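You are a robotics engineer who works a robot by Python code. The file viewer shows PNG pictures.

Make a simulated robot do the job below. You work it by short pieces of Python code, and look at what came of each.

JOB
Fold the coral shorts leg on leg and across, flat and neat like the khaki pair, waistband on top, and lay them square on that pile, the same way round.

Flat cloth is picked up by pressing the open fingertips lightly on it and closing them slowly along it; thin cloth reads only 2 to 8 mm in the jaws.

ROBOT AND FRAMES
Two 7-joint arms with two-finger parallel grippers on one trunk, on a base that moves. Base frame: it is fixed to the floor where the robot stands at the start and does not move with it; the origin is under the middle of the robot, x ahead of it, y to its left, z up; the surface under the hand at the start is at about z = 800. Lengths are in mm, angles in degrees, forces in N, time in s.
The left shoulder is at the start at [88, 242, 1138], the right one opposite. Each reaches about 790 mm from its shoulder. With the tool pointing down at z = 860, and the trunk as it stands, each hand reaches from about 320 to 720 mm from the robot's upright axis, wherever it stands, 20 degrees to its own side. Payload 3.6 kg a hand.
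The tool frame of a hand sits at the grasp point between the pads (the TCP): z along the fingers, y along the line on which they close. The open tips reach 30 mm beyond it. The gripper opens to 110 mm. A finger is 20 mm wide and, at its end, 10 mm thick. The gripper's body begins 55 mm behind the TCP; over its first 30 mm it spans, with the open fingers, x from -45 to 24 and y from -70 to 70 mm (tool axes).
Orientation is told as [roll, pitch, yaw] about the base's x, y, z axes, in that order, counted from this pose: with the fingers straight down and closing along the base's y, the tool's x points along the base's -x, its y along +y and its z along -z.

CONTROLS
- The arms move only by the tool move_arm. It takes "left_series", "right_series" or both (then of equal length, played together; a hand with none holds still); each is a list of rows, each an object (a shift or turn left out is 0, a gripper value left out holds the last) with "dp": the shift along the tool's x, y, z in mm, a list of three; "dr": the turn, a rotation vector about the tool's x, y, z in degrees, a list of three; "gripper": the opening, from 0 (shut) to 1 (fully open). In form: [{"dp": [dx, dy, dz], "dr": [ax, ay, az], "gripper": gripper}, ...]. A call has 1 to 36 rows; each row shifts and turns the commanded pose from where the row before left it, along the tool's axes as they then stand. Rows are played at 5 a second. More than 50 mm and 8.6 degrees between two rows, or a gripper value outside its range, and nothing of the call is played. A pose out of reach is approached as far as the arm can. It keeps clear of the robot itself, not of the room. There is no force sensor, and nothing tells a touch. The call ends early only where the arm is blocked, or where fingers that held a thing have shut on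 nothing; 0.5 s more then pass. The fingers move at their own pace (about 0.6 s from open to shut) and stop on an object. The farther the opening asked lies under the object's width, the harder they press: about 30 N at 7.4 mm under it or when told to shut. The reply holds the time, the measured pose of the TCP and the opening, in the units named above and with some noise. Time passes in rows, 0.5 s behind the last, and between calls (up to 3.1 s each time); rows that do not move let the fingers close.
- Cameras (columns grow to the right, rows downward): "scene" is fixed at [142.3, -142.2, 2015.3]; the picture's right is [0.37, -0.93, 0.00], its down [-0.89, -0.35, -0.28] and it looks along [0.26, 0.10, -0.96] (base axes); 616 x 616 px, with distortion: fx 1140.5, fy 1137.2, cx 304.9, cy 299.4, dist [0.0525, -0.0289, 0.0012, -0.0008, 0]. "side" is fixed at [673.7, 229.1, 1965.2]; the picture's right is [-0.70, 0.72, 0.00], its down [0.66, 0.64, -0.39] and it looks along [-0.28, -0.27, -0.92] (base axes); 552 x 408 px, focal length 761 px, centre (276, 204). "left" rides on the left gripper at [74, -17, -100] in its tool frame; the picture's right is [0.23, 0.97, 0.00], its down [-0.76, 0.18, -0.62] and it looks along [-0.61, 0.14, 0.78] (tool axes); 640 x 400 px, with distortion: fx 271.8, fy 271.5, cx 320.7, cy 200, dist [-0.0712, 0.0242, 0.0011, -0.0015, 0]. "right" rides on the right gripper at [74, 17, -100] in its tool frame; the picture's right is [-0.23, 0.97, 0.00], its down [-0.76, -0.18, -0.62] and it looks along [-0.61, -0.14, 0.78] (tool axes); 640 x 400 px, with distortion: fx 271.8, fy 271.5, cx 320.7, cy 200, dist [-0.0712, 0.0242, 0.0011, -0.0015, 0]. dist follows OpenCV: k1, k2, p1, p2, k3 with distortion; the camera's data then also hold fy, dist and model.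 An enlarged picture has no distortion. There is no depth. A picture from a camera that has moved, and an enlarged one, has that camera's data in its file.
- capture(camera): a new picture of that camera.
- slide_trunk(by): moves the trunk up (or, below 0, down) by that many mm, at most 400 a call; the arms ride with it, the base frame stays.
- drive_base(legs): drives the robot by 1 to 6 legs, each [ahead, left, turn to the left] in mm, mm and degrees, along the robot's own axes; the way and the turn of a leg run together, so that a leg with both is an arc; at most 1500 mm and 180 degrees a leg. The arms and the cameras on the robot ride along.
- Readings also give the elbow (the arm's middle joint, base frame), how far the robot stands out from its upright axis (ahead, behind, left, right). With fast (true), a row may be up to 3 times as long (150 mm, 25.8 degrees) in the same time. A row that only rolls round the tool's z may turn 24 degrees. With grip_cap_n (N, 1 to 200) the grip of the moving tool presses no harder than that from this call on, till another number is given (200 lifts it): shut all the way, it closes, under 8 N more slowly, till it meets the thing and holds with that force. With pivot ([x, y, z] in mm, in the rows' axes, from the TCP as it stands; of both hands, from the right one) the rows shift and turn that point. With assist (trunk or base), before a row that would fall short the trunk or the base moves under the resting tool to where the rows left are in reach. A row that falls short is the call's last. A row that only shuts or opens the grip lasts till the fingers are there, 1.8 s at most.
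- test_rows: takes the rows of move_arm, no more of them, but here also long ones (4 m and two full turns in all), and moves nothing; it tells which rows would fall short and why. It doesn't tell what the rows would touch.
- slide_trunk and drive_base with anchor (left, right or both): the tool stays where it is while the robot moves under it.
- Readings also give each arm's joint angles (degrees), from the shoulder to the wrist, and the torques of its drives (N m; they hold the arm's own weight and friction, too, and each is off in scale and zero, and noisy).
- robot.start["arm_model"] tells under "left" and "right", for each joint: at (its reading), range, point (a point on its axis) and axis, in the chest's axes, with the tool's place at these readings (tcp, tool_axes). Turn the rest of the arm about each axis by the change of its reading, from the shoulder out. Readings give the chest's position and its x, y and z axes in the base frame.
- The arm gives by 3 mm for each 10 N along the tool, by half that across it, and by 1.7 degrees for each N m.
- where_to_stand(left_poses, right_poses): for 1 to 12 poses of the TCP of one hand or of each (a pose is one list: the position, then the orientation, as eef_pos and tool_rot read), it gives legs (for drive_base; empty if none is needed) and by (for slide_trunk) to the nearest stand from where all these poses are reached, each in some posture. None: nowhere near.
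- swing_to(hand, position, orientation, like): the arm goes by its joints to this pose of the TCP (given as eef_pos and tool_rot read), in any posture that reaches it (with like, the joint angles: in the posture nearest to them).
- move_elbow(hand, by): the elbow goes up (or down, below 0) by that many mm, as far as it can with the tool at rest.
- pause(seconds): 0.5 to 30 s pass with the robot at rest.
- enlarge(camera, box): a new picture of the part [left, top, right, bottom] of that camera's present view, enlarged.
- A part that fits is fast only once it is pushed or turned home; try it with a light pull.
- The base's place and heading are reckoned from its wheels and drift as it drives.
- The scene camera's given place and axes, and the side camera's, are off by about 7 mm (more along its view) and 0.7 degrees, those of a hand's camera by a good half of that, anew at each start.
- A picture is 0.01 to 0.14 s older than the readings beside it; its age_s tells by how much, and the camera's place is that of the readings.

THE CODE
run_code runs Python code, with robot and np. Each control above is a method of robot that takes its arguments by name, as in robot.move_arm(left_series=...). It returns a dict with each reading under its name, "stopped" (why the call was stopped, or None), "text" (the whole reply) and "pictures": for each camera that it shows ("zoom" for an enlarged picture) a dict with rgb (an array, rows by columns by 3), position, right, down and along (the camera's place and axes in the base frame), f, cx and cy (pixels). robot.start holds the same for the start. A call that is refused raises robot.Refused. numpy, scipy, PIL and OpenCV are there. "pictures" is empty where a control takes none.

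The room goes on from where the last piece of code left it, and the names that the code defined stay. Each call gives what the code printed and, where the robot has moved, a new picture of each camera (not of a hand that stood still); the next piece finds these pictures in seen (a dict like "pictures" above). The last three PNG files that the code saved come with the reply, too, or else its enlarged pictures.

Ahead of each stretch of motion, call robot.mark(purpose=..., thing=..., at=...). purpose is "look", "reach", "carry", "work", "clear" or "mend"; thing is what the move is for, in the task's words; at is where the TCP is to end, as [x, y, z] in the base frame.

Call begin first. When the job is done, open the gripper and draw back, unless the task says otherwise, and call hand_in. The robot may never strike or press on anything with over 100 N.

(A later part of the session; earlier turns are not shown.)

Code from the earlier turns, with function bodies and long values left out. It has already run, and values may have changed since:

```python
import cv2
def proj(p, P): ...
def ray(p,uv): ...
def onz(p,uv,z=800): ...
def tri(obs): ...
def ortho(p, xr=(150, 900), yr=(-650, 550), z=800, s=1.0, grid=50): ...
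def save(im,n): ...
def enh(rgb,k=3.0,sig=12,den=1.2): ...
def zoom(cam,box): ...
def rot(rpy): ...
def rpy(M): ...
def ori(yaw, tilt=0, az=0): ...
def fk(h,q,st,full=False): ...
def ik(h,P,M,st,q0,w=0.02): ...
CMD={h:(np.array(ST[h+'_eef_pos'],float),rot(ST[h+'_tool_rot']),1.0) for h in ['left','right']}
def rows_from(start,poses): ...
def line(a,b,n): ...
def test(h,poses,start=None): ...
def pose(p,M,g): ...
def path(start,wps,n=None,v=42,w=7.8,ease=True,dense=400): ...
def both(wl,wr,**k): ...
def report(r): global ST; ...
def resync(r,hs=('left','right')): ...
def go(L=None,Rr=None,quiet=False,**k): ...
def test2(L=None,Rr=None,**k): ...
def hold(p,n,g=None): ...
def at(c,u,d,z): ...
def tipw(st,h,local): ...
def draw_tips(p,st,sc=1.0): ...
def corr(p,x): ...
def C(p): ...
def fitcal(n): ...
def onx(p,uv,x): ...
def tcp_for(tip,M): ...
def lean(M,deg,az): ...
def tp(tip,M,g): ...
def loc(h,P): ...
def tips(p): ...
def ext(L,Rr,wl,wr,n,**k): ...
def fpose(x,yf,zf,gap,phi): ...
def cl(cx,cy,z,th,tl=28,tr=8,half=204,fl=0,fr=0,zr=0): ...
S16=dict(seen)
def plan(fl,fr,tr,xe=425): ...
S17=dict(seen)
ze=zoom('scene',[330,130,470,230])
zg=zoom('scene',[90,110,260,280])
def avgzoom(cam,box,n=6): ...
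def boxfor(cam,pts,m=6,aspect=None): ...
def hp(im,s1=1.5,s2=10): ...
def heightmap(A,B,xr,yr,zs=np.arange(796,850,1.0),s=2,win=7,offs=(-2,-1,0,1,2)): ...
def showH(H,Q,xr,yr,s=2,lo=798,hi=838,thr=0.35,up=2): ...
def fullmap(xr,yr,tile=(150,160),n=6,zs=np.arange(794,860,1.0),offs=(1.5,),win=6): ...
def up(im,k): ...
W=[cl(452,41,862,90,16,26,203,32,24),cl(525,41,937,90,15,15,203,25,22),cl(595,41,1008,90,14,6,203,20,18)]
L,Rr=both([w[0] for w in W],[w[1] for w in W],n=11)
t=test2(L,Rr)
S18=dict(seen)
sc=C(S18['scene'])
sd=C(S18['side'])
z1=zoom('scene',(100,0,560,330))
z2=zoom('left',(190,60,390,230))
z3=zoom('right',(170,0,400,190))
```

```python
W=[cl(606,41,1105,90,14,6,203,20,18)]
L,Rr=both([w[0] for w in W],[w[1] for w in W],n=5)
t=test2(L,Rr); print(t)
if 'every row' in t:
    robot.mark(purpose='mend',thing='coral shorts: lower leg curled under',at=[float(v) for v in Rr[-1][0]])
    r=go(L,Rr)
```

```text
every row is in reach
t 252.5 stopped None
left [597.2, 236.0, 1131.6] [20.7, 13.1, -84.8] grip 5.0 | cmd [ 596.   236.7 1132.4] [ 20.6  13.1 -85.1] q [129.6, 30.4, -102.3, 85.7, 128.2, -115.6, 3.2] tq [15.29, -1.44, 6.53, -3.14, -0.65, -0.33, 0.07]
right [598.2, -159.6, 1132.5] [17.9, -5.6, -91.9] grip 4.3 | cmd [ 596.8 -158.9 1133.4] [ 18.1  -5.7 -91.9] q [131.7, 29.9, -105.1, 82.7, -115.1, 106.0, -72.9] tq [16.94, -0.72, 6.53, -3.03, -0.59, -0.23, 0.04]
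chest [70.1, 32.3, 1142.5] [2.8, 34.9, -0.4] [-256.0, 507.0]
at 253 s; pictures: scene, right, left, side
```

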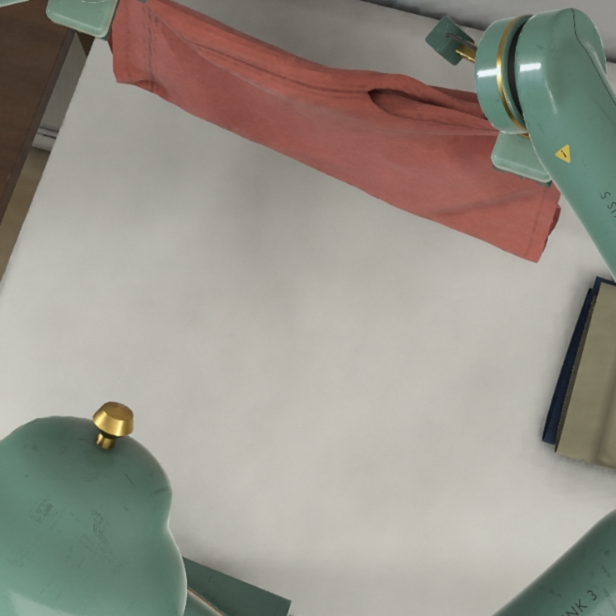

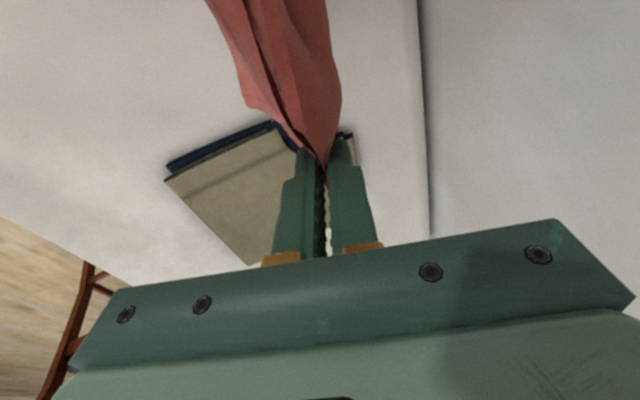

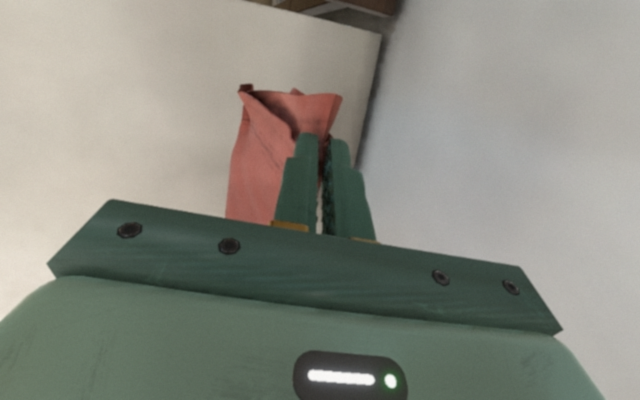

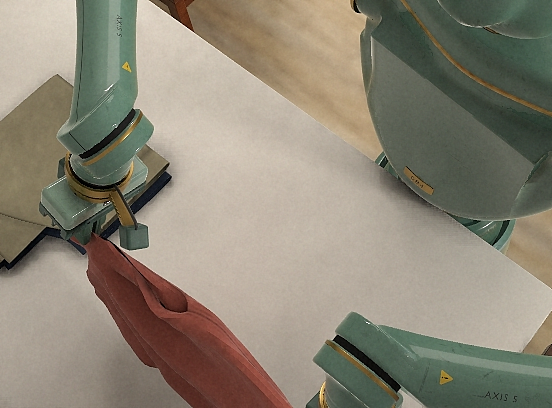

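```python
S19=dict(seen); sc=C(S19['scene']); sd=C(S19['side'])
print(tri([(sc,[(538,262)]),(S19['right'],[(245,107)])]))
print(tri([(sc,[(117,83)]),(S19['left'],[(239,91)])]))
def closest(p1,uv1,p2,uv2s):
    out=[tri([(p1,[uv1]),(p2,[u])]) for u in uv2s]; return min(out,key=lambda o:o[1].sum())
ed=[(205+ (238-205)*k, 0+75*k) for k in np.linspace(0,1,30)]+[(238+7*k,75+32*k) for k in np.linspace(0,1,15)]
for uv in [(480,240),(420,217),(350,183)]: print(closest(sc,uv,S19['right'],ed))
ed=[(225+7*k,219-65*k) for k in np.linspace(0,1,30)]+[(232+11*k,154-40*k) for k in np.linspace(0,1,20)]
for uv in [(170,103),(220,127),(280,152)]: print(closest(sc,uv,S19['left'],ed))
z1=zoom('scene',(380,80,600,300)); z2=zoom('side',(60,220,310,408)); z3=zoom('right',(170,0,400,190))
save(enh(z1['rgb']),'a.png'); save(enh(z2['rgb']),'b.png'); save(enh(z3['rgb']),'c.png')
```

```text
(array([ 573.1, -203.2,  884.6]), array([1.8, 1.8]))
(array([581.2, 257.1, 958.5]), array([0.9, 0.9]))
(array([ 579.2, -141.8,  877.6]), array([0.4, 0.4]))
(array([577.7, -81.8, 891.8]), array([6.8, 6.8]))
(array([565.3, -45.3, 987.6]), array([42.5, 42.5]))
(array([587.5, 205.1, 937.1]), array([0.1, 0.1]))
(array([587.5, 151.3, 919.2]), array([0., 0.]))
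(array([589.2,  85.6, 903.6]), array([0., 0.]))
at 256 s; pictures: a.png, b.png, c.png
```

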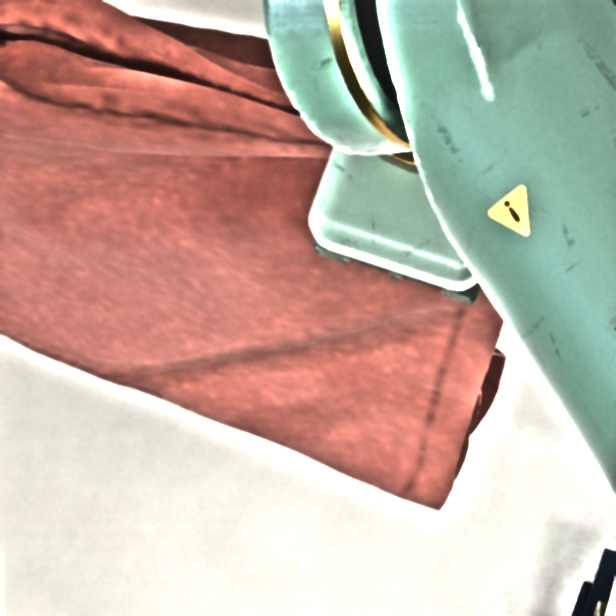

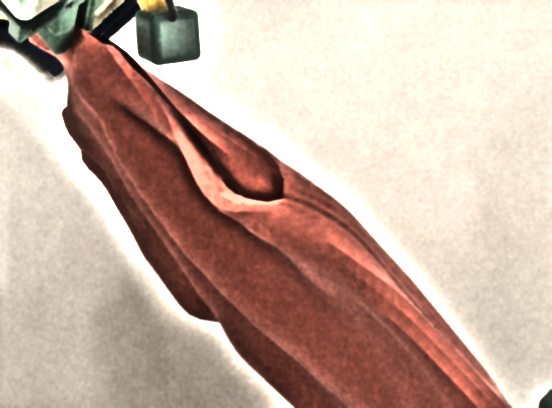

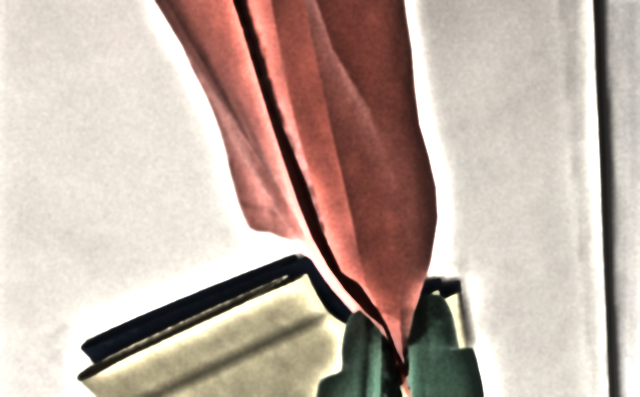

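```python
def simchain(rows,Lc,filt,curl=20,mu=0.3,damp=1.0,lb=30.,N=12,T=None,z0=800.):
    # 2D chain, mm. rows: list of (x,z) incl. start, at 0.2 s. returns final shape and history
    dt=4e-4; l=Lc/N; g=9810.; T=T or 0.2*len(rows)+0.8
    rows=np.array(rows,float); tt=np.arange(0,T,dt)
    cx=np.stack([np.interp(tt,0.2*np.arange(len(rows)),rows[:,k]) for k in (0,1)],1)
    from scipy.signal import lfilter
    def fo(x,tau): a=dt/tau; return lfilter([a],[1,a-1],x-x[0],axis=0)+x[0]
    def dl(x,d): n=int(d/dt); return np.r_[np.repeat(x[:1],n,0),x[:-n]]
    top={0:lambda:fo(cx,.25),1:lambda:fo(fo(cx,.125),.125),2:lambda:fo(dl(cx,.15),.1)}[filt]()
    pre=int(0.8/dt); top=np.r_[np.repeat(top[:1],pre,0),top]
    X=top[0]+np.arange(N+1)[:,None]*np.array([0,-l]); V=np.zeros_like(X)
    Bk=g*lb**3/l/l   # per unit node mass
    rest=np.zeros(N-1); k=int(np.clip(round((Lc-55)/l)-1,0,N-2)); rest[k]=-np.radians(curl)
    ks=1.2e6; hist=[]
    for i in range(len(top)):
        d=np.diff(X,axis=0); n=np.hypot(d[:,0],d[:,1]); u=d/n[:,None]
        rv=((V[1:]-V[:-1])*u).sum(1)
        f=(ks*(n-l)+200*rv)[:,None]*u; F=np.zeros_like(X); F[:-1]+=f; F[1:]-=f
        th=np.arctan2(u[:-1,0]*u[1:,1]-u[:-1,1]*u[1:,0],(u[:-1]*u[1:]).sum(1))
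        nr=np.stack([-u[:,1],u[:,0]],1); w=((V[1:]-V[:-1])*nr).sum(1)/n
        M=Bk*((th-rest)+0.01*(w[1:]-w[:-1]))
        tq=np.zeros(N); tq[:-1]+=M; tq[1:]-=M
        fb=(tq/n)[:,None]*nr; F[1:]+=fb; F[:-1]-=fb
        F[:,1]-=g; F-=(damp if i>pre else 8)*V
        V+=F*dt
        c=X[:,1]+V[:,1]*dt<z0+2
        if c.any():
            dv=(z0+2-X[c,1])/dt-V[c,1]; V[c,1]+=dv; V[c,0]-=np.sign(V[c,0])*np.minimum(np.abs(V[c,0]),mu*dv)
        V[0]=(top[i]-X[0])/dt; X=X+V*dt
        if i>=pre and (i-pre)%250==0: hist.append(X.copy())
    return X,hist
def evalrows(rows,curl=30,Ls=(225,200),filts=(0,1,2),damp=1.0):
    out=[]
    for Lc in Ls:
        for f in filts:
            X,h=simchain(rows,Lc,f,curl,damp=damp); out.append(int(Lc-(X[-1,0]-X[0,0])))
    return out,int(max(x[:,0].max() for x in h))
import time; t0=time.time()
old=[(680,1098)]+[(680-255*k,1098-274*k) for k in np.linspace(0,1,16)[1:]]
print('old',evalrows(old,30,Ls=(225,),filts=(1,)),time.time()-t0)
new=[(606,1105),(650,1085),(695,1050),(640,995),(570,945),(515,905),(475,872),(447,847),(431,831),(425,824)]
print('new',evalrows(new),time.time()-t0)
```

```text
old ([102], 683) 0.7309210300445557
new ([5, 4, 4, 5, 5, 5], 738) 2.864363670349121
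at 256 s; pictures: none, as the robot has not moved
```

```python
def robust(rows):
    bad=[];tot=0;xm=0
    for Lc in (230,200,170):
        for f in (0,2):
            for curl,lb,damp,mu in [(30,30,1,.3),(50,30,1,.3),(30,45,1,.2),(45,20,3,.3),(50,40,0.3,.4)]:
                X,h=simchain(rows,Lc,f,curl,mu=mu,damp=damp,lb=lb); d=Lc-(X[-1,0]-X[0,0]); tot+=1
                xm=max(xm,max(x[:,0].max() for x in h))
                if d>15: bad.append((Lc,f,curl,lb,int(d)))
    return len(bad),tot,int(xm),bad
cands={
'a':[(606,1105),(650,1085),(695,1050),(640,995),(570,945),(515,905),(475,872),(447,847),(431,831),(425,824)],
'b':[(606,1105),(655,1085),(700,1055),(630,985),(550,925),(495,885),(460,857),(438,837),(428,827),(425,824)],
'c':[(606,1105),(655,1080),(700,1045),(620,965),(540,910),(485,875),(452,850),(433,832),(425,824)],
'd':[(606,1105),(655,1090),(700,1060),(605,975),(515,910),(470,872),(444,845),(430,830),(425,824)],
}
for k,v in cands.items(): print(k,robust(v))
```

```text
a (2, 30, 740, [(170, 0, 30, 45, 176), (170, 0, 50, 40, 111)])
b (0, 30, 753, [])
c (0, 30, 745, [])
d (8, 30, 749, [(230, 2, 30, 30, 20), (230, 2, 50, 30, 24), (200, 2, 30, 30, 37), (200, 2, 50, 30, 37), (200, 2, 45, 20, 16), (170, 2, 30, 30, 41), (170, 2, 50, 30, 36), (170, 2, 45, 20, 25)])
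at 256 s; pictures: none, as the robot has not moved
```

```python
xs=cands['b'][1:]
fls=[22,24,24,26,29,32,34,35.5,36]; frs=[20,22,22,23,24,25,25.5,26,26]; trs=[6,6,5,3,2,1,0,0,0]; tls=[14,14,14,15,15,16,16,16,16]
W=[cl(x,41,z,90,tl,tr,203,fl,fr) for (x,z),fl,fr,tr,tl in zip(xs,fls,frs,trs,tls)]
L=[w[0] for w in W]; Rr=[w[1] for w in W]
print([round(float(np.linalg.norm(x['dp']))) for x in rows_from(CMD['left'],L)])
try: print(test2(L,Rr,fast=True))
except Exception as e: print(e); print(test2(L,Rr))
```

```text
[52, 54, 99, 101, 70, 46, 31, 15, 4]
every row is in reach
at 256 s; pictures: scene, side
```

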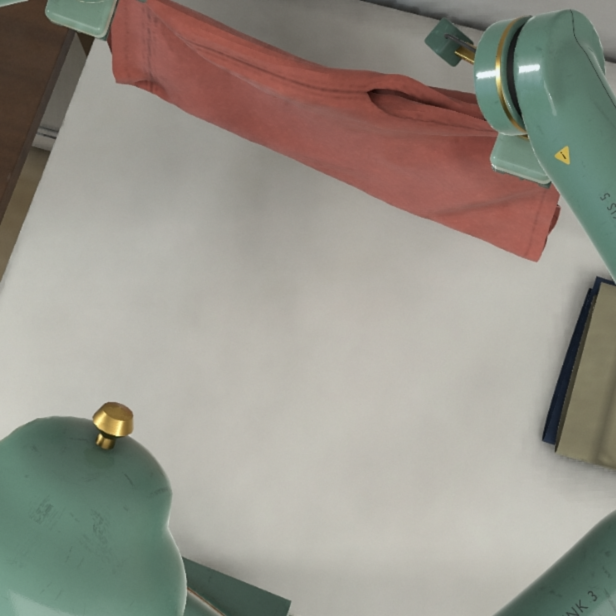

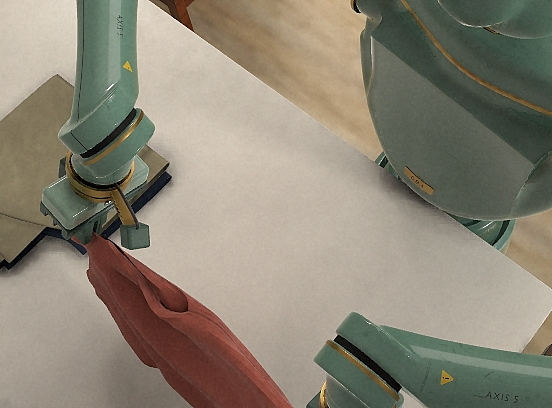

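```python
robot.mark(purpose='work',thing='coral shorts: lay leg on leg',at=[float(v) for v in Rr[-1][0]])
r=go(L,Rr,fast=True)
```

```text
t 257.8 stopped None
left [408.8, 234.3, 846.5] [37.1, 12.9, -80.4] grip 5.0 | cmd [408.  235.7 847.3] [ 37.1  12.9 -80.4] q [101.6, 35.3, -127.1, 137.7, 74.0, -116.7, 67.8] tq [10.72, 0.09, 4.51, 0.91, -0.42, -0.5, -0.02]
right [411.8, -161.0, 850.4] [25.8, 0.1, -90.1] grip 4.3 | cmd [ 411.8 -162.   851. ] [ 26.   0. -90.] q [103.6, 48.3, -121.6, 137.5, -163.7, 85.8, -13.3] tq [11.36, -0.84, 5.11, 0.65, -0.32, -0.16, 0.02]
chest [69.7, 32.3, 1142.8] [2.8, 34.9, -0.4] [-256.0, 507.0]
at 258 s; pictures: scene, right, left, side
```

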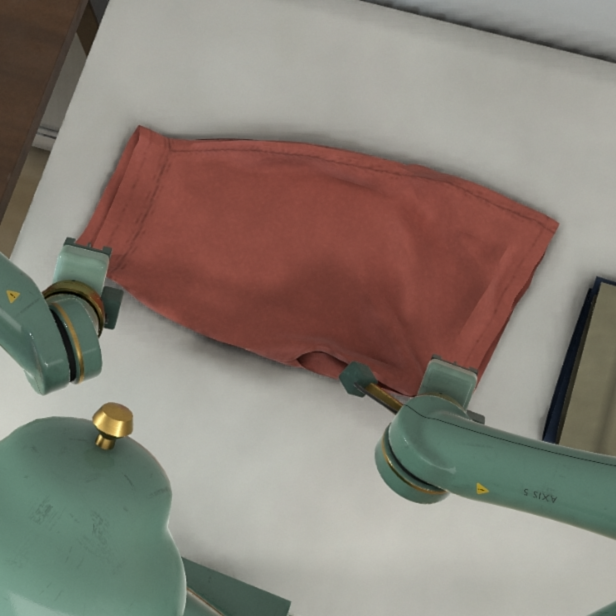

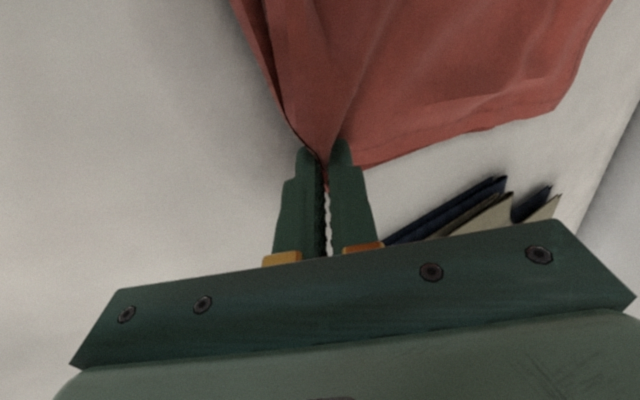

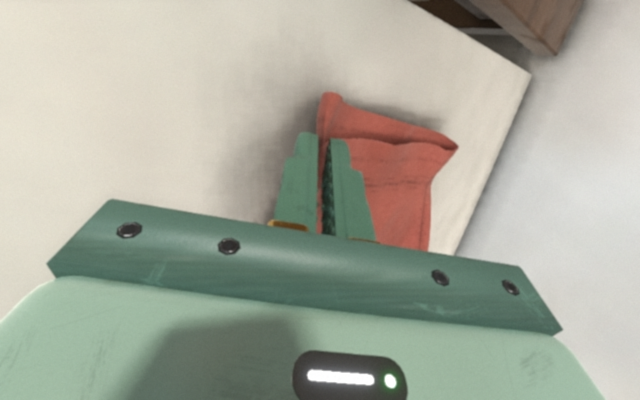

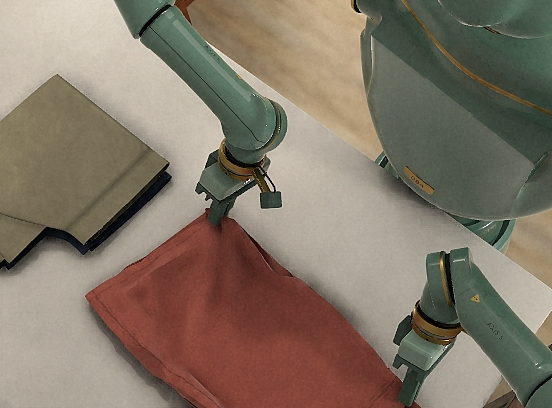

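```python
S20=dict(seen)
XR=(380,680); YR=(-230,250)
Hh,Qq,RGB=fullmap(XR,YR,zs=np.arange(794,865,1.0))
save(showH(Hh,Qq,XR,YR,up=1,thr=0.4,hi=848),'a.png'); save(RGB,'b.png')
def tab(Hh,Qq,XR,YR,xs,ys,thr=0.4):
    print('    ',' '.join('%4d'%y for y in ys))
    for x in xs:
        print(x,' ',' '.join(('%4d'%(Hh[int((XR[1]-x)*2),int((YR[1]-y)*2)]-800) if Qq[int((XR[1]-x)*2),int((YR[1]-y)*2)]>thr and Hh[int((XR[1]-x)*2),int((YR[1]-y)*2)]>794 else '   .') for y in ys))
tab(Hh,Qq,XR,YR,range(670,390,-15),range(160,-230,-20))
z2=zoom('side',(70,230,310,408)); save(enh(z2['rgb']),'c.png')
```

```text
[(0.58, 1.5)]
[(0.57, 1.5)]
[(0.49, 1.5)]
[(0.71, 1.5)]
[(0.78, 1.5)]
[(0.0, 1.5)]
      160  140  120  100   80   60   40   20    0  -20  -40  -60  -80 -100 -120 -140 -160 -180 -200 -220
670      .    .    .    .    .    .    .    .    .    .   35    .    .   42    3    5    5    3    7    .
655      .    .    .    .    .    .    .    .    .    .   -5   -4    2   64   29   25   21   19   17   28
640      .    .    .    .    .    .    .    .    .   35   50   43   42   39   33   27   23   24   21   14
625      .    .    .    .    .    .    .    .   34   37   19   18   19   33   31   27   23   21   18   14
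610      .    .    .    .    .    .    .   12   12   12   15   13   11   22    .   24   24   21   17   16
595      .    .    .    .    .    .   12   12   11   12   16   16   12   11   20   21   18   15   12   10
580      .    .    .    .    .    .   12   11   11   11   13   20   17   11   13   19   22   13   12    1
565      .    .    .    .    .   12   12   11   11   12   12   17    1   15   12   16   23   12   11   -1
550      .    .    .    .   13   13   13   12   11   13   11   11   22   22   12   15   25   11    8    .
535      .    .    .   13   13   12   13   11   11   14   12   11   20   26   16   15   25   12    4    .
520      .    .    .    .    .   14   12   12   12   13   16    .    .   25   18   15   23   12    4    .
505      .    .   15   13   14   13   13   13   12   14   16    .   13   25   23    .   22   11    3    .
490      .   19   16   15   13   13   13   12   12   12   15   22   19   23   27   19   21   11    3    .
475      .   18   15   15   14   12   12   11   11   11   11    .   31   25   27   23   19   12    3    .
460     20    .   15   15   14   14   12   11   12   10   10   15   30   35   27    .    .    .    4    .
445      .   18    8   18   16    .   16   14   15   13    .   14   29   32   24    .    .    .    5    .
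430      .    .    .    .    .   18   21   21    .   35    .   20    .    .    .    .    .    .    .    .
415      .   28   24    .   19    .   24    .   34   12   29    .    .    .    .    .    .    .    .    .
400     22   18   16   16   18   20    .   16   55    .    6    .    .    .    .    .    .    .    .    .
at 262 s; pictures: a.png, b.png, c.png
```

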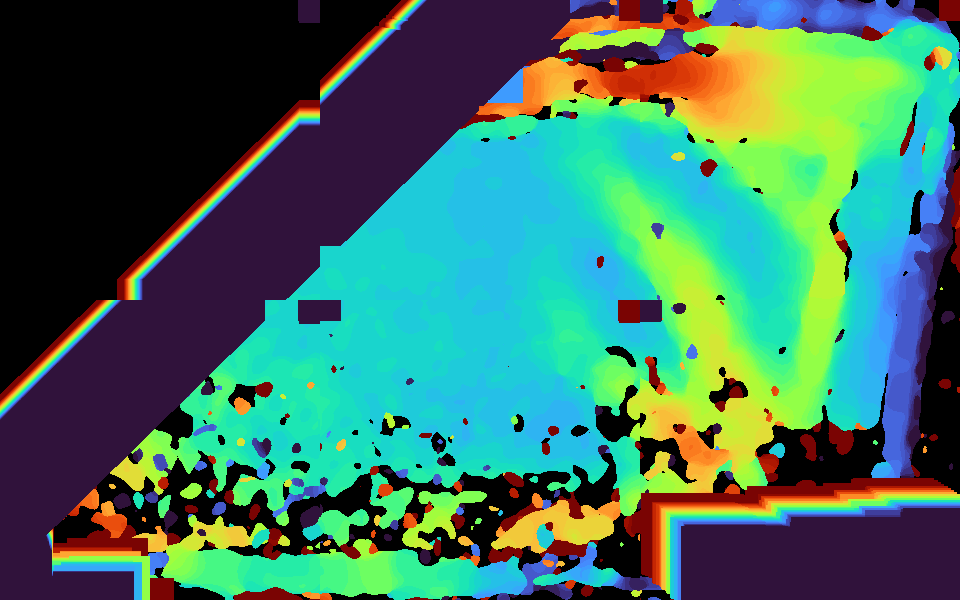

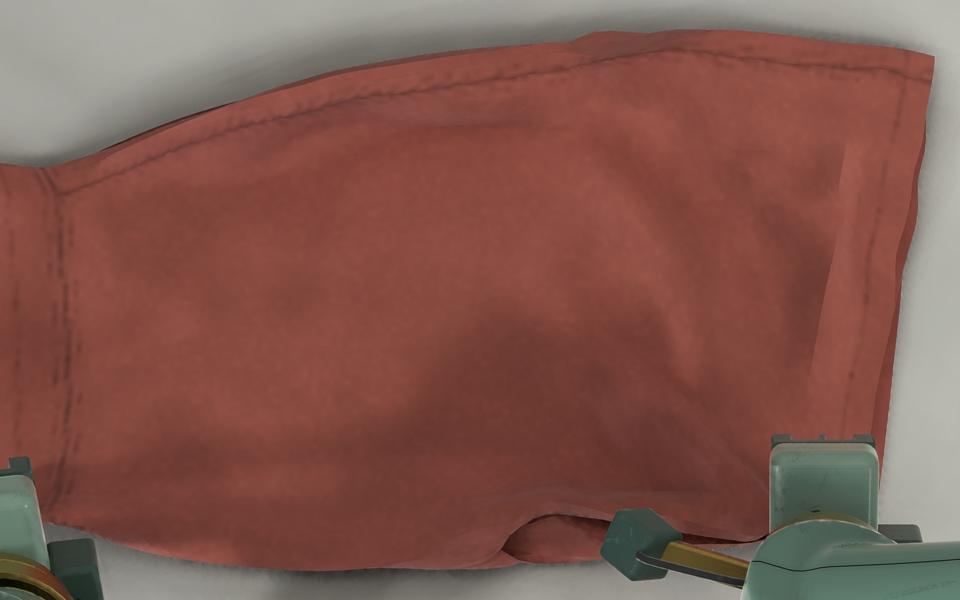

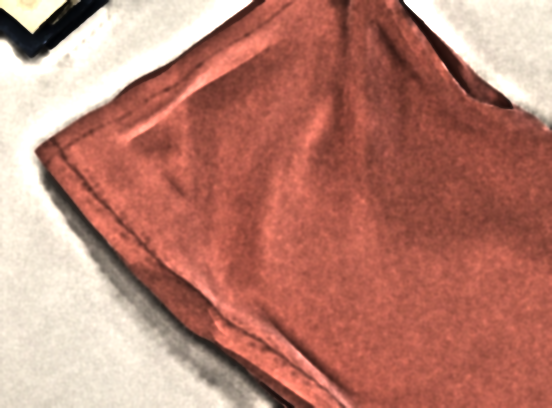

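```python
reg=np.array([[x,y,z] for x in (590,690) for y in (-130,40) for z in (800,850)])
A=avgzoom('scene',boxfor('scene',reg,0),8); B=avgzoom('side',boxfor('side',reg,0),8)
u8=lambda im:im.clip(0,255).astype(np.uint8)
reg=np.array([[x,y,z] for x in (560,670) for y in (40,280) for z in (800,850)])
A2=avgzoom('scene',boxfor('scene',reg,0),8)
save(enh(u8(A['rgb'])),'a.png'); save(enh(u8(B['rgb'])),'b.png'); save(enh(u8(A2['rgb'])),'c.png')
```

```text
at 262 s; pictures: a.png, b.png, c.png
```

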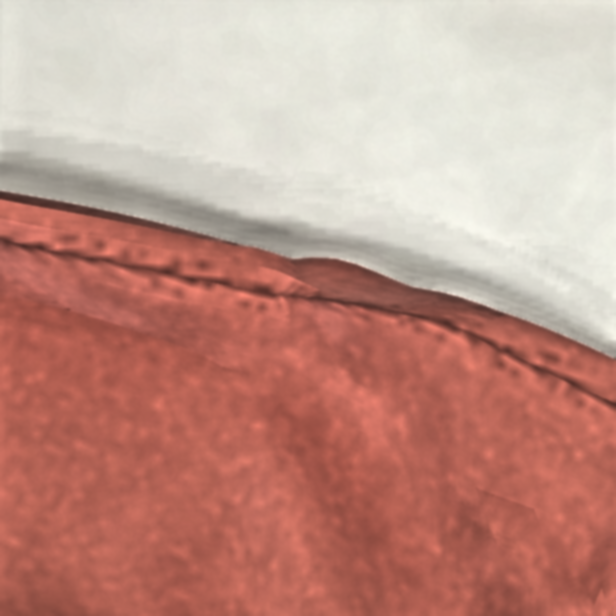

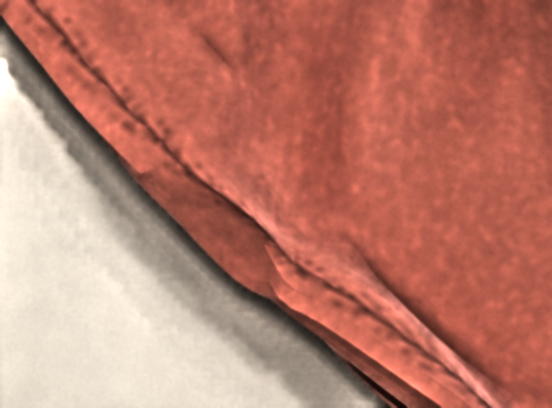

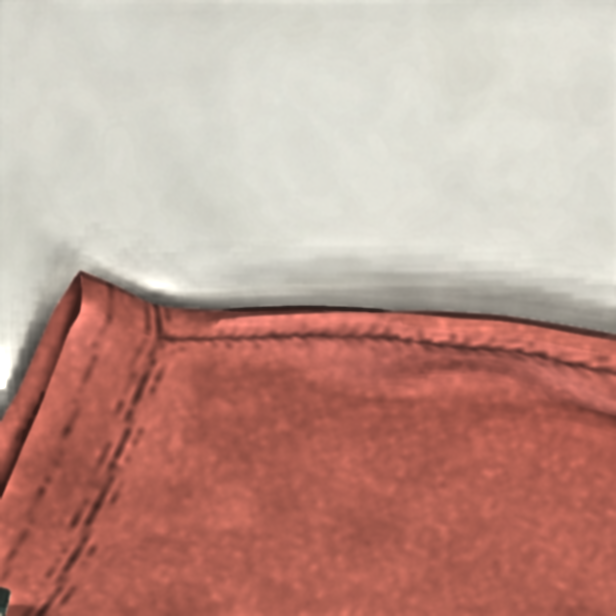

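```python
W=[cl(462,41,862,90,16,1,203,32,25),cl(530,41,925,90,15,4,203,26,22),cl(592,41,982,90,14,6,203,22,20)]
L,Rr=both([w[0] for w in W],[w[1] for w in W],n=9)
t=test2(L,Rr); print(t)
if 'every row' in t:
    robot.mark(purpose='mend',thing='coral shorts: side seam rolled up',at=[float(v) for v in Rr[-1][0]])
    r=go(L,Rr)
```

```text
every row is in reach
t 264.0 stopped None
left [581.3, 236.2, 1008.0] [22.8, 12.9, -84.6] grip 4.9 | cmd [ 581.1  236.7 1009. ] [ 22.6  13.  -84.7] q [118.1, 35.4, -105.6, 99.9, 109.1, -103.3, 10.0] tq [15.84, -0.56, 7.35, -2.53, -0.43, -0.48, -0.02]
right [582.2, -158.8, 1008.8] [20.3, -5.4, -92.1] grip 4.2 | cmd [ 581.8 -158.9 1010. ] [ 20.1  -5.6 -92.1] q [121.3, 35.3, -109.1, 98.2, -122.3, 91.0, -53.1] tq [15.73, -0.91, 7.27, -2.38, -0.62, -0.24, 0.06]
chest [70.0, 32.2, 1142.7] [2.8, 34.9, -0.4] [-256.0, 507.0]
at 264 s; pictures: scene, right, left, side
```

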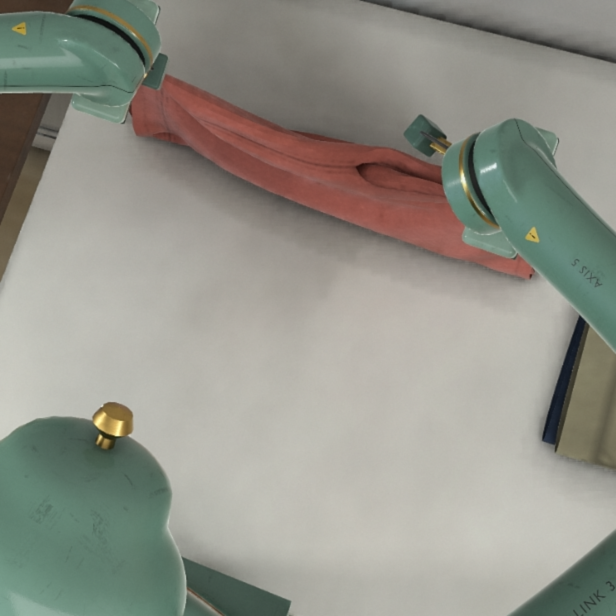

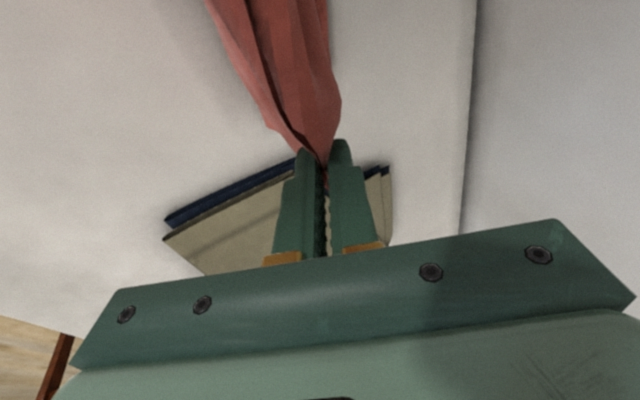

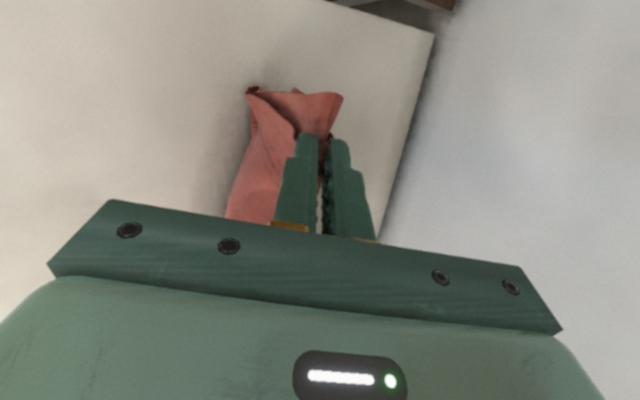

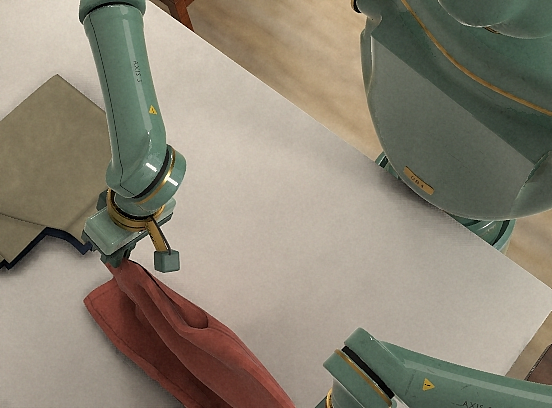

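```python
S21=dict(seen)
A=avgzoom('scene',(420,190,560,330),4); B=avgzoom('side',(70,255,270,408),6); z3=zoom('right',(200,20,400,170))
save(enh(u8(A['rgb'])),'a.png'); save(enh(u8(B['rgb'])),'b.png'); save(enh(z3['rgb']),'c.png')
sc=C(S21['scene']); sd=C(S21['side'])
print(onz(sc,[(531,279)],803).round(0), onz(sd,[(83,300),(120,352),(175,397)],810).round(0))
print(tri([(sc,[(531,279)]),(S21['right'],[(268,128)])]))
```

```text
[[ 584. -208.  803.]] [[ 659. -215.  810.]
 [ 672. -112.  810.]
 [ 659.   -3.  810.]]
(array([ 578.6, -208.1,  820.3]), array([1.3, 1.3]))
at 265 s; pictures: a.png, b.png, c.png
```

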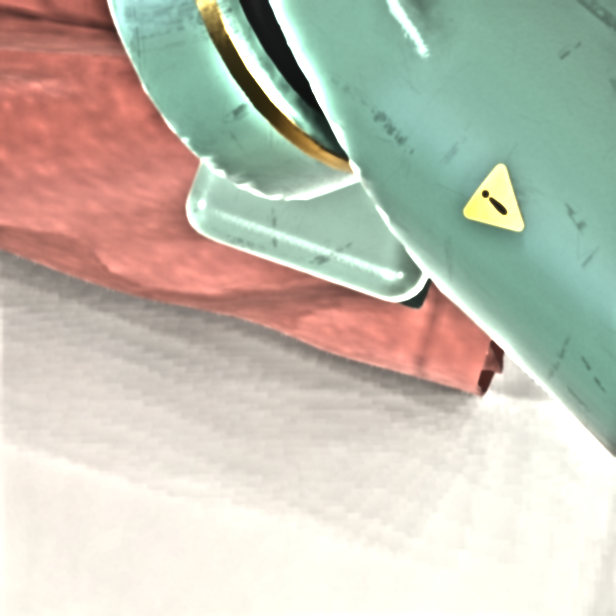

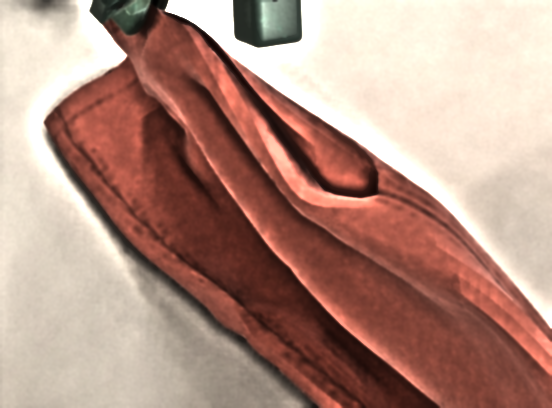

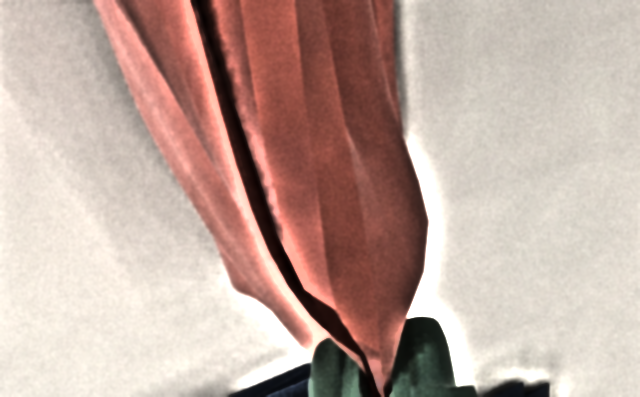

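```python
B=avgzoom('side',(75,270,215,408),10)
o1=ortho(C(S20['side']),(560,720),(-240,40),815,3.5,0); o2=u8(ortho(B,(560,720),(-240,40),815,3.5,0)); o0=ortho(C(S17['side']),(560,720),(-240,40),815,3.5,0)
g=lambda im:np.clip((im.astype(np.float32)/255)**0.8*330,0,255).astype(np.uint8)
save(np.vstack([g(o0)[:480],g(o1)[:480],g(o2)[:480]]),'a.png')
z3=avgzoom('right',(280,0,380,100),6); save(enh(u8(z3['rgb'])),'b.png')
```

```text
at 265 s; pictures: a.png, b.png
```

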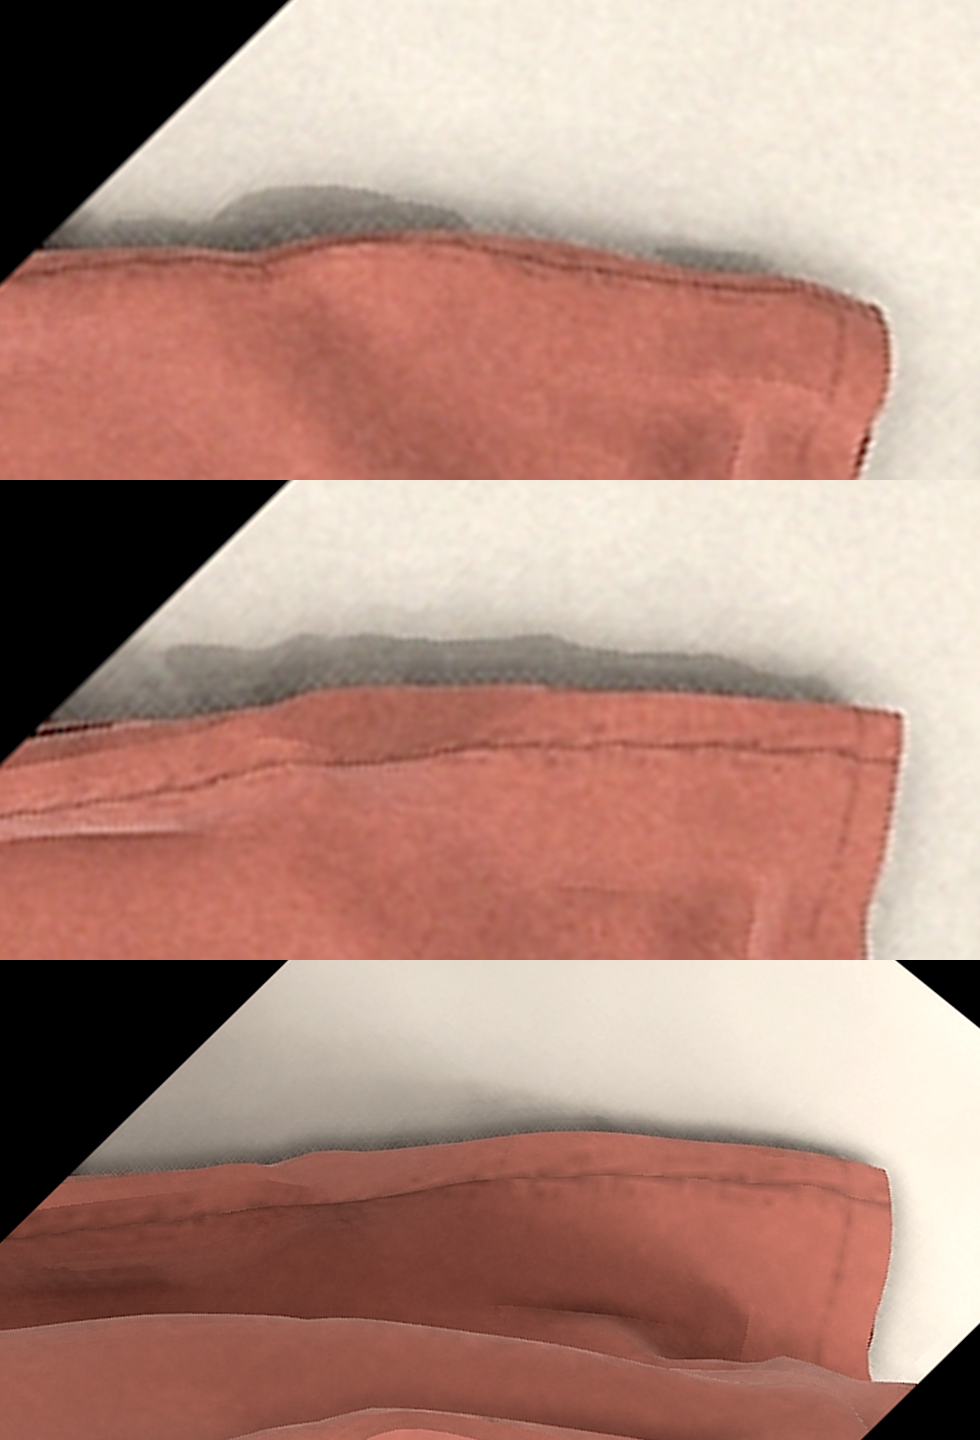

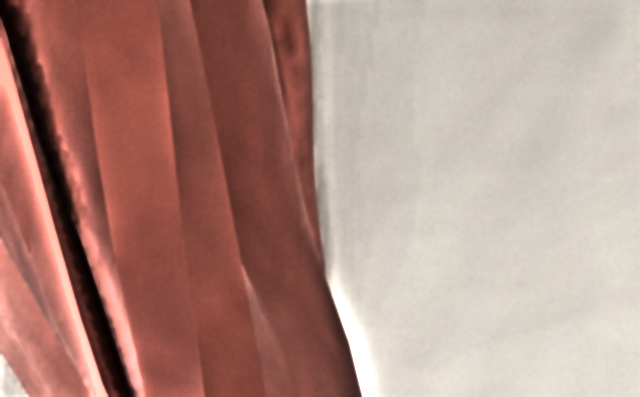

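```python
for xe,fl in [(418,34),(420,34),(422,35),(425,36)]:
    W=[cl(508,41,927,90,15,3,203,26,22),cl(xe+30,41,868,90,16,1,203,fl-4,24),cl(xe,41,824,90,16,0,203,fl,25)]
    L,Rr=both([w[0] for w in W],[w[1] for w in W],n=12)
    t=test2(L,Rr); print(xe,t)
    if 'every row' in t: break
if 'every row' in t:
    robot.mark(purpose='work',thing='coral shorts: lay leg on leg',at=[float(v) for v in Rr[-1][0]])
    r=go(L,Rr)
```

```text
418 every row is in reach
t 268.2 stopped None
left [402.7, 234.7, 846.7] [34.9, 13.3, -80.8] grip 4.9 | cmd [401.9 235.7 847.9] [ 35.1  13.2 -80.9] q [102.8, 35.1, -127.6, 138.2, 75.6, -114.9, 66.9] tq [10.7, -0.2, 4.25, 0.8, -0.42, -0.46, 0.02]
right [405.1, -161.3, 850.1] [24.9, 0.4, -90.3] grip 4.2 | cmd [ 405.3 -162.   851.2] [ 25.   0. -90.] q [103.4, 48.6, -121.6, 138.3, -163.3, 86.1, -13.0] tq [10.82, 0.13, 5.24, 0.75, -0.31, -0.13, -0.04]
chest [69.9, 32.3, 1143.4] [2.8, 34.9, -0.4] [-256.0, 507.0]
at 268 s; pictures: scene, right, left, side
```

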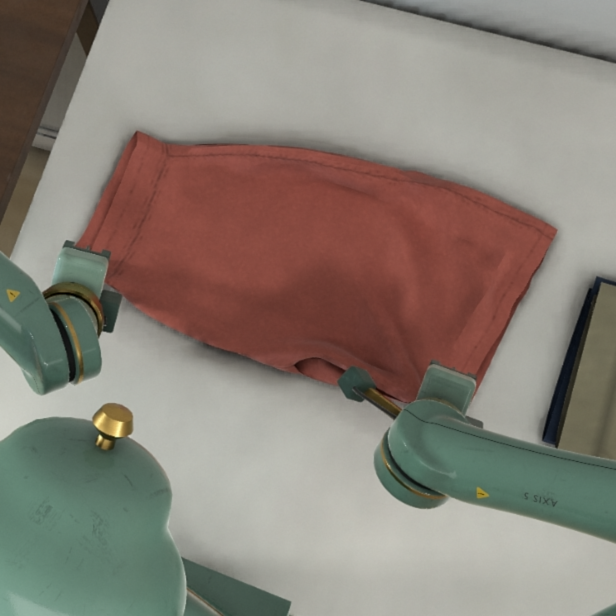

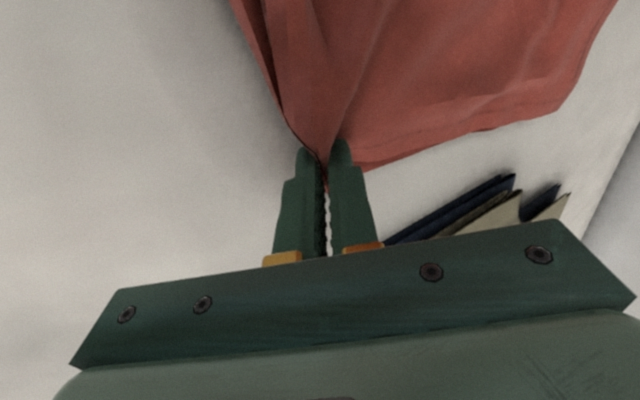

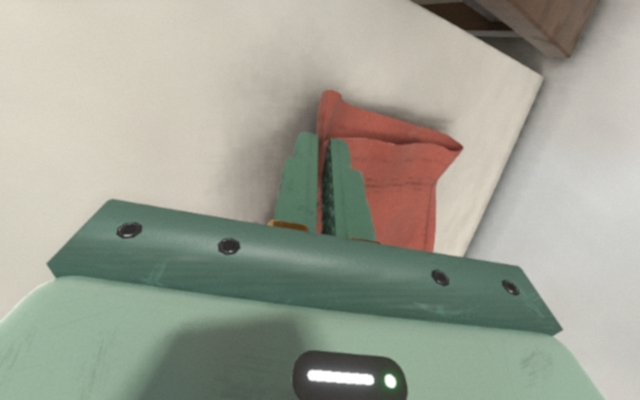

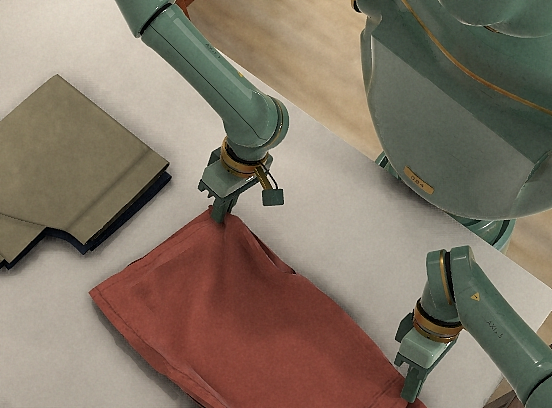

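```python
S22=dict(seen)
XR=(380,680); YR=(-230,250)
Hh,Qq,RGB=fullmap(XR,YR,zs=np.arange(794,865,1.0))
save(showH(Hh,Qq,XR,YR,up=1,thr=0.4,hi=848),'a.png'); save(RGB,'b.png')
tab(Hh,Qq,XR,YR,range(670,390,-10),range(160,-230,-20))
z2=avgzoom('side',(70,260,260,408),6); save(enh(u8(z2['rgb'])),'c.png')
```

```text
[(0.59, 1.5)]
[(0.56, 1.5)]
[(0.49, 1.5)]
[(0.7, 1.5)]
[(0.78, 1.5)]
[(0.0, 1.5)]
      160  140  120  100   80   60   40   20    0  -20  -40  -60  -80 -100 -120 -140 -160 -180 -200 -220
670      .    .    .    .    .    .    .    .    .    .    3    .    .   21   24    7    4    1    .    .
660      .    .    .    .    .    .    .    .    .    .   36   38   40   22   27    4    3    6    8    6
650      .    .    .    .    .    .    .    .    .   27   23   22    1   63   27   24   20   18   15   26
640      .    .    .    .    .    .    .    .    .   32   34   51   42   38   32   27   23   22   19   12
630      .    .    .    .    .    .    .    .    .   34   50   42   41   38   33   26   22   22   20   14
620      .    .    .    .    .    .    .    .   35   37   19   17   25   33   30   25   22   20   18   14
610      .    .    .    .    .    .    .   59   15   15   15   13   16   29   29   25   23   21   17   15
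600      .    .    .    .    .    .    .   12   11   12   14   12   11   15   21   20   21   19   16   16
590      .    .    .    .    .    .   12   12   11   12   15   15   11   53   21   19   18   16   12   11
580      .    .    .    .    .    .   12   12   11   11   14   18   14   10   18   20   19   13   11    9
570      .    .    .    .    .   12   12   12   11   11   12   19   17   11   13   19   22   12   11    1
560      .    .    .    .    .   13   12   11   11   12   12   17   20   14   11   17   23   13   11   -4
550      .    .    .    .   13   13   12   11   11   12   11   15   21   17   11   15   23   12    9    .
540      .    .    .    .   13   14   13   11   11   13   11   11   22   21   13   15   24   11    8    .
530      .    .    .    .    .   13   13   11   11   13   12    .    .   22   14   16   25   12    5    .
520      .    .    .    .    .   13   12   12   11   14   14    .    .   24   16   16   24   12    5    .
510      .    .   13   13   13   37   13   13   12   14   16   11   13   24   17   16   23   13    3    .
500      .    .   15   13   13   12   13   13   12   14   17   13   13   23   20   16   23   12    4    .
490      .   16   14   16   14   13   12   12   12   13   15   19   14   22   23   17   23   12    4    .
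480      .    5    .   15   14   14   12   12   11   12   15   21    .   21    .   20   20   11    3    .
470     16   17   15   15    .   12   13   11   11   11   12   50   28   22   26   22   19   11    4    .
460      .   16   14   15    .    .   12   11   11   10   11    .   29   64   26    .   48    .    4    .
450     18    .    0   -5   31   13   12   11   12   11    9    .    .    .   27    .    .    .    4    .
440      .   18   15   16   15    .    .   14   13   13    .   14    .   29   24   49    .    .   12    .
430      .   18    .   15   16   16   42    .    .   19    0   19   23   29   40    .    .    .    .    .
420      .    2   20    .    .    .    .    6    .   36   36   60    .    .    .    .    .    .    .    .
410      .   27   23   -3   19   19    .   49   36   53   29    .    .    .    .    .    .    .    .    .
400      .   27    .    .   64    .    .    .   26   19   59    .    .    .    .    .    .    .    .    .
at 268 s; pictures: a.png, b.png, c.png
```

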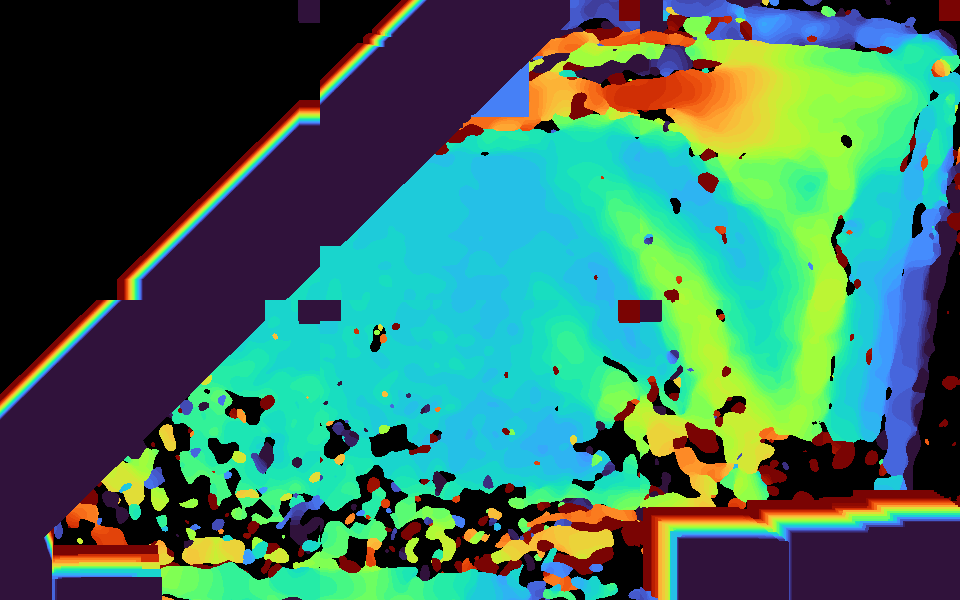

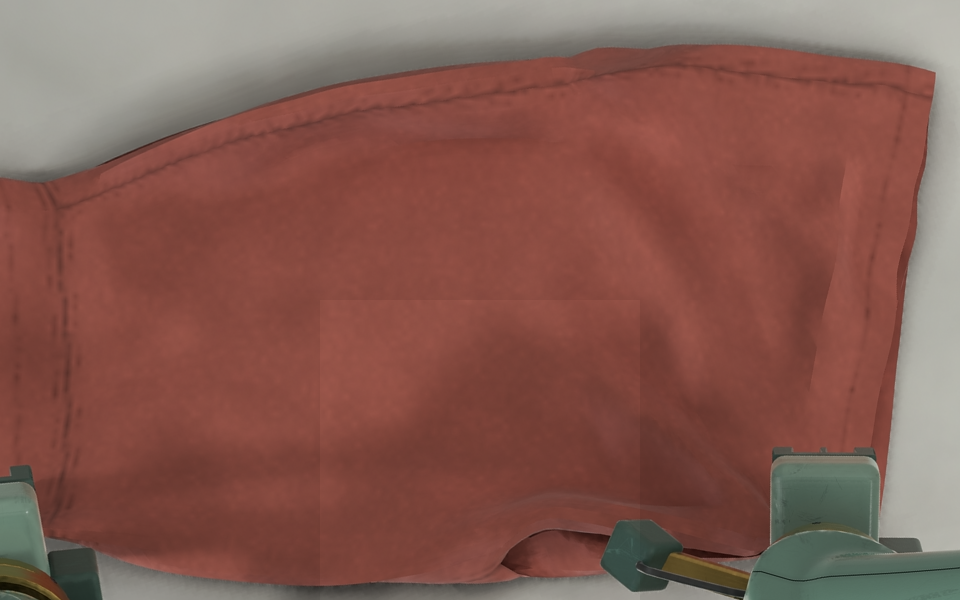

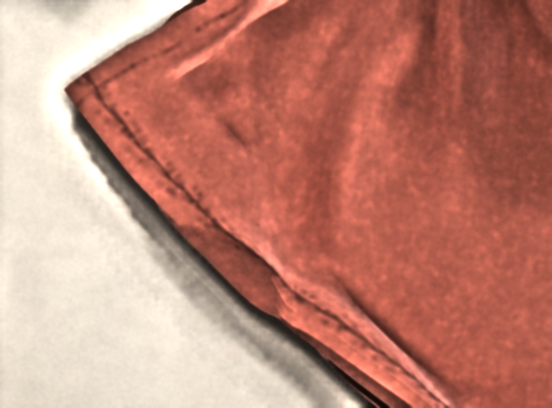

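```python
l0=CMD['left']; r0=CMD['right']
def opn(p,g): return pose(p[0],p[1],g)
L=[opn(l0,0.12),opn(l0,0.22)]; Rr=[opn(r0,0.12),opn(r0,0.22)]
ok=False
for back in (1.0,0.6,0.3):
    W=cl(418-22*back,41,868,90,14,0,203,26,20); W2=cl(430,41,935,90,8,0,203,14,10)
    wl=[opn(W[0],0.24),opn(W2[0],0.3)]; wr=[opn(W[1],0.24),opn(W2[1],0.3)]
    L2,R2=ext(L,Rr,wl,wr,7)
    t=test2(L2,R2); print(back,t)
    if 'every row' in t: ok=True; break
if ok:
    robot.mark(purpose='clear',thing='coral shorts',at=[float(v) for v in R2[-1][0]])
    r=go(L2,R2)
```

```text
1.0 every row is in reach
t 271.0 stopped None
left [423.9, 238.9, 963.2] [14.2, 7.6, -87.9] grip 34.0 | cmd [422.8 239.8 963.8] [ 14.1   7.8 -88.1] q [120.3, 48.6, -109.9, 133.0, 112.1, -101.0, 26.7] tq [11.6, -2.29, 5.92, -1.6, -0.28, -0.3, 0.08]
right [425.2, -161.0, 963.7] [10.0, 0.0, -90.1] grip 33.3 | cmd [ 424.8 -162.   964.5] [ 10.   0. -90.] q [120.3, 49.5, -109.4, 129.7, -120.4, 91.5, -37.9] tq [11.84, -1.13, 6.23, -1.41, -0.3, -0.12, 0.03]
chest [70.0, 32.4, 1142.9] [2.8, 34.9, -0.4] [-256.0, 507.0]
at 271 s; pictures: scene, right, left, side
```

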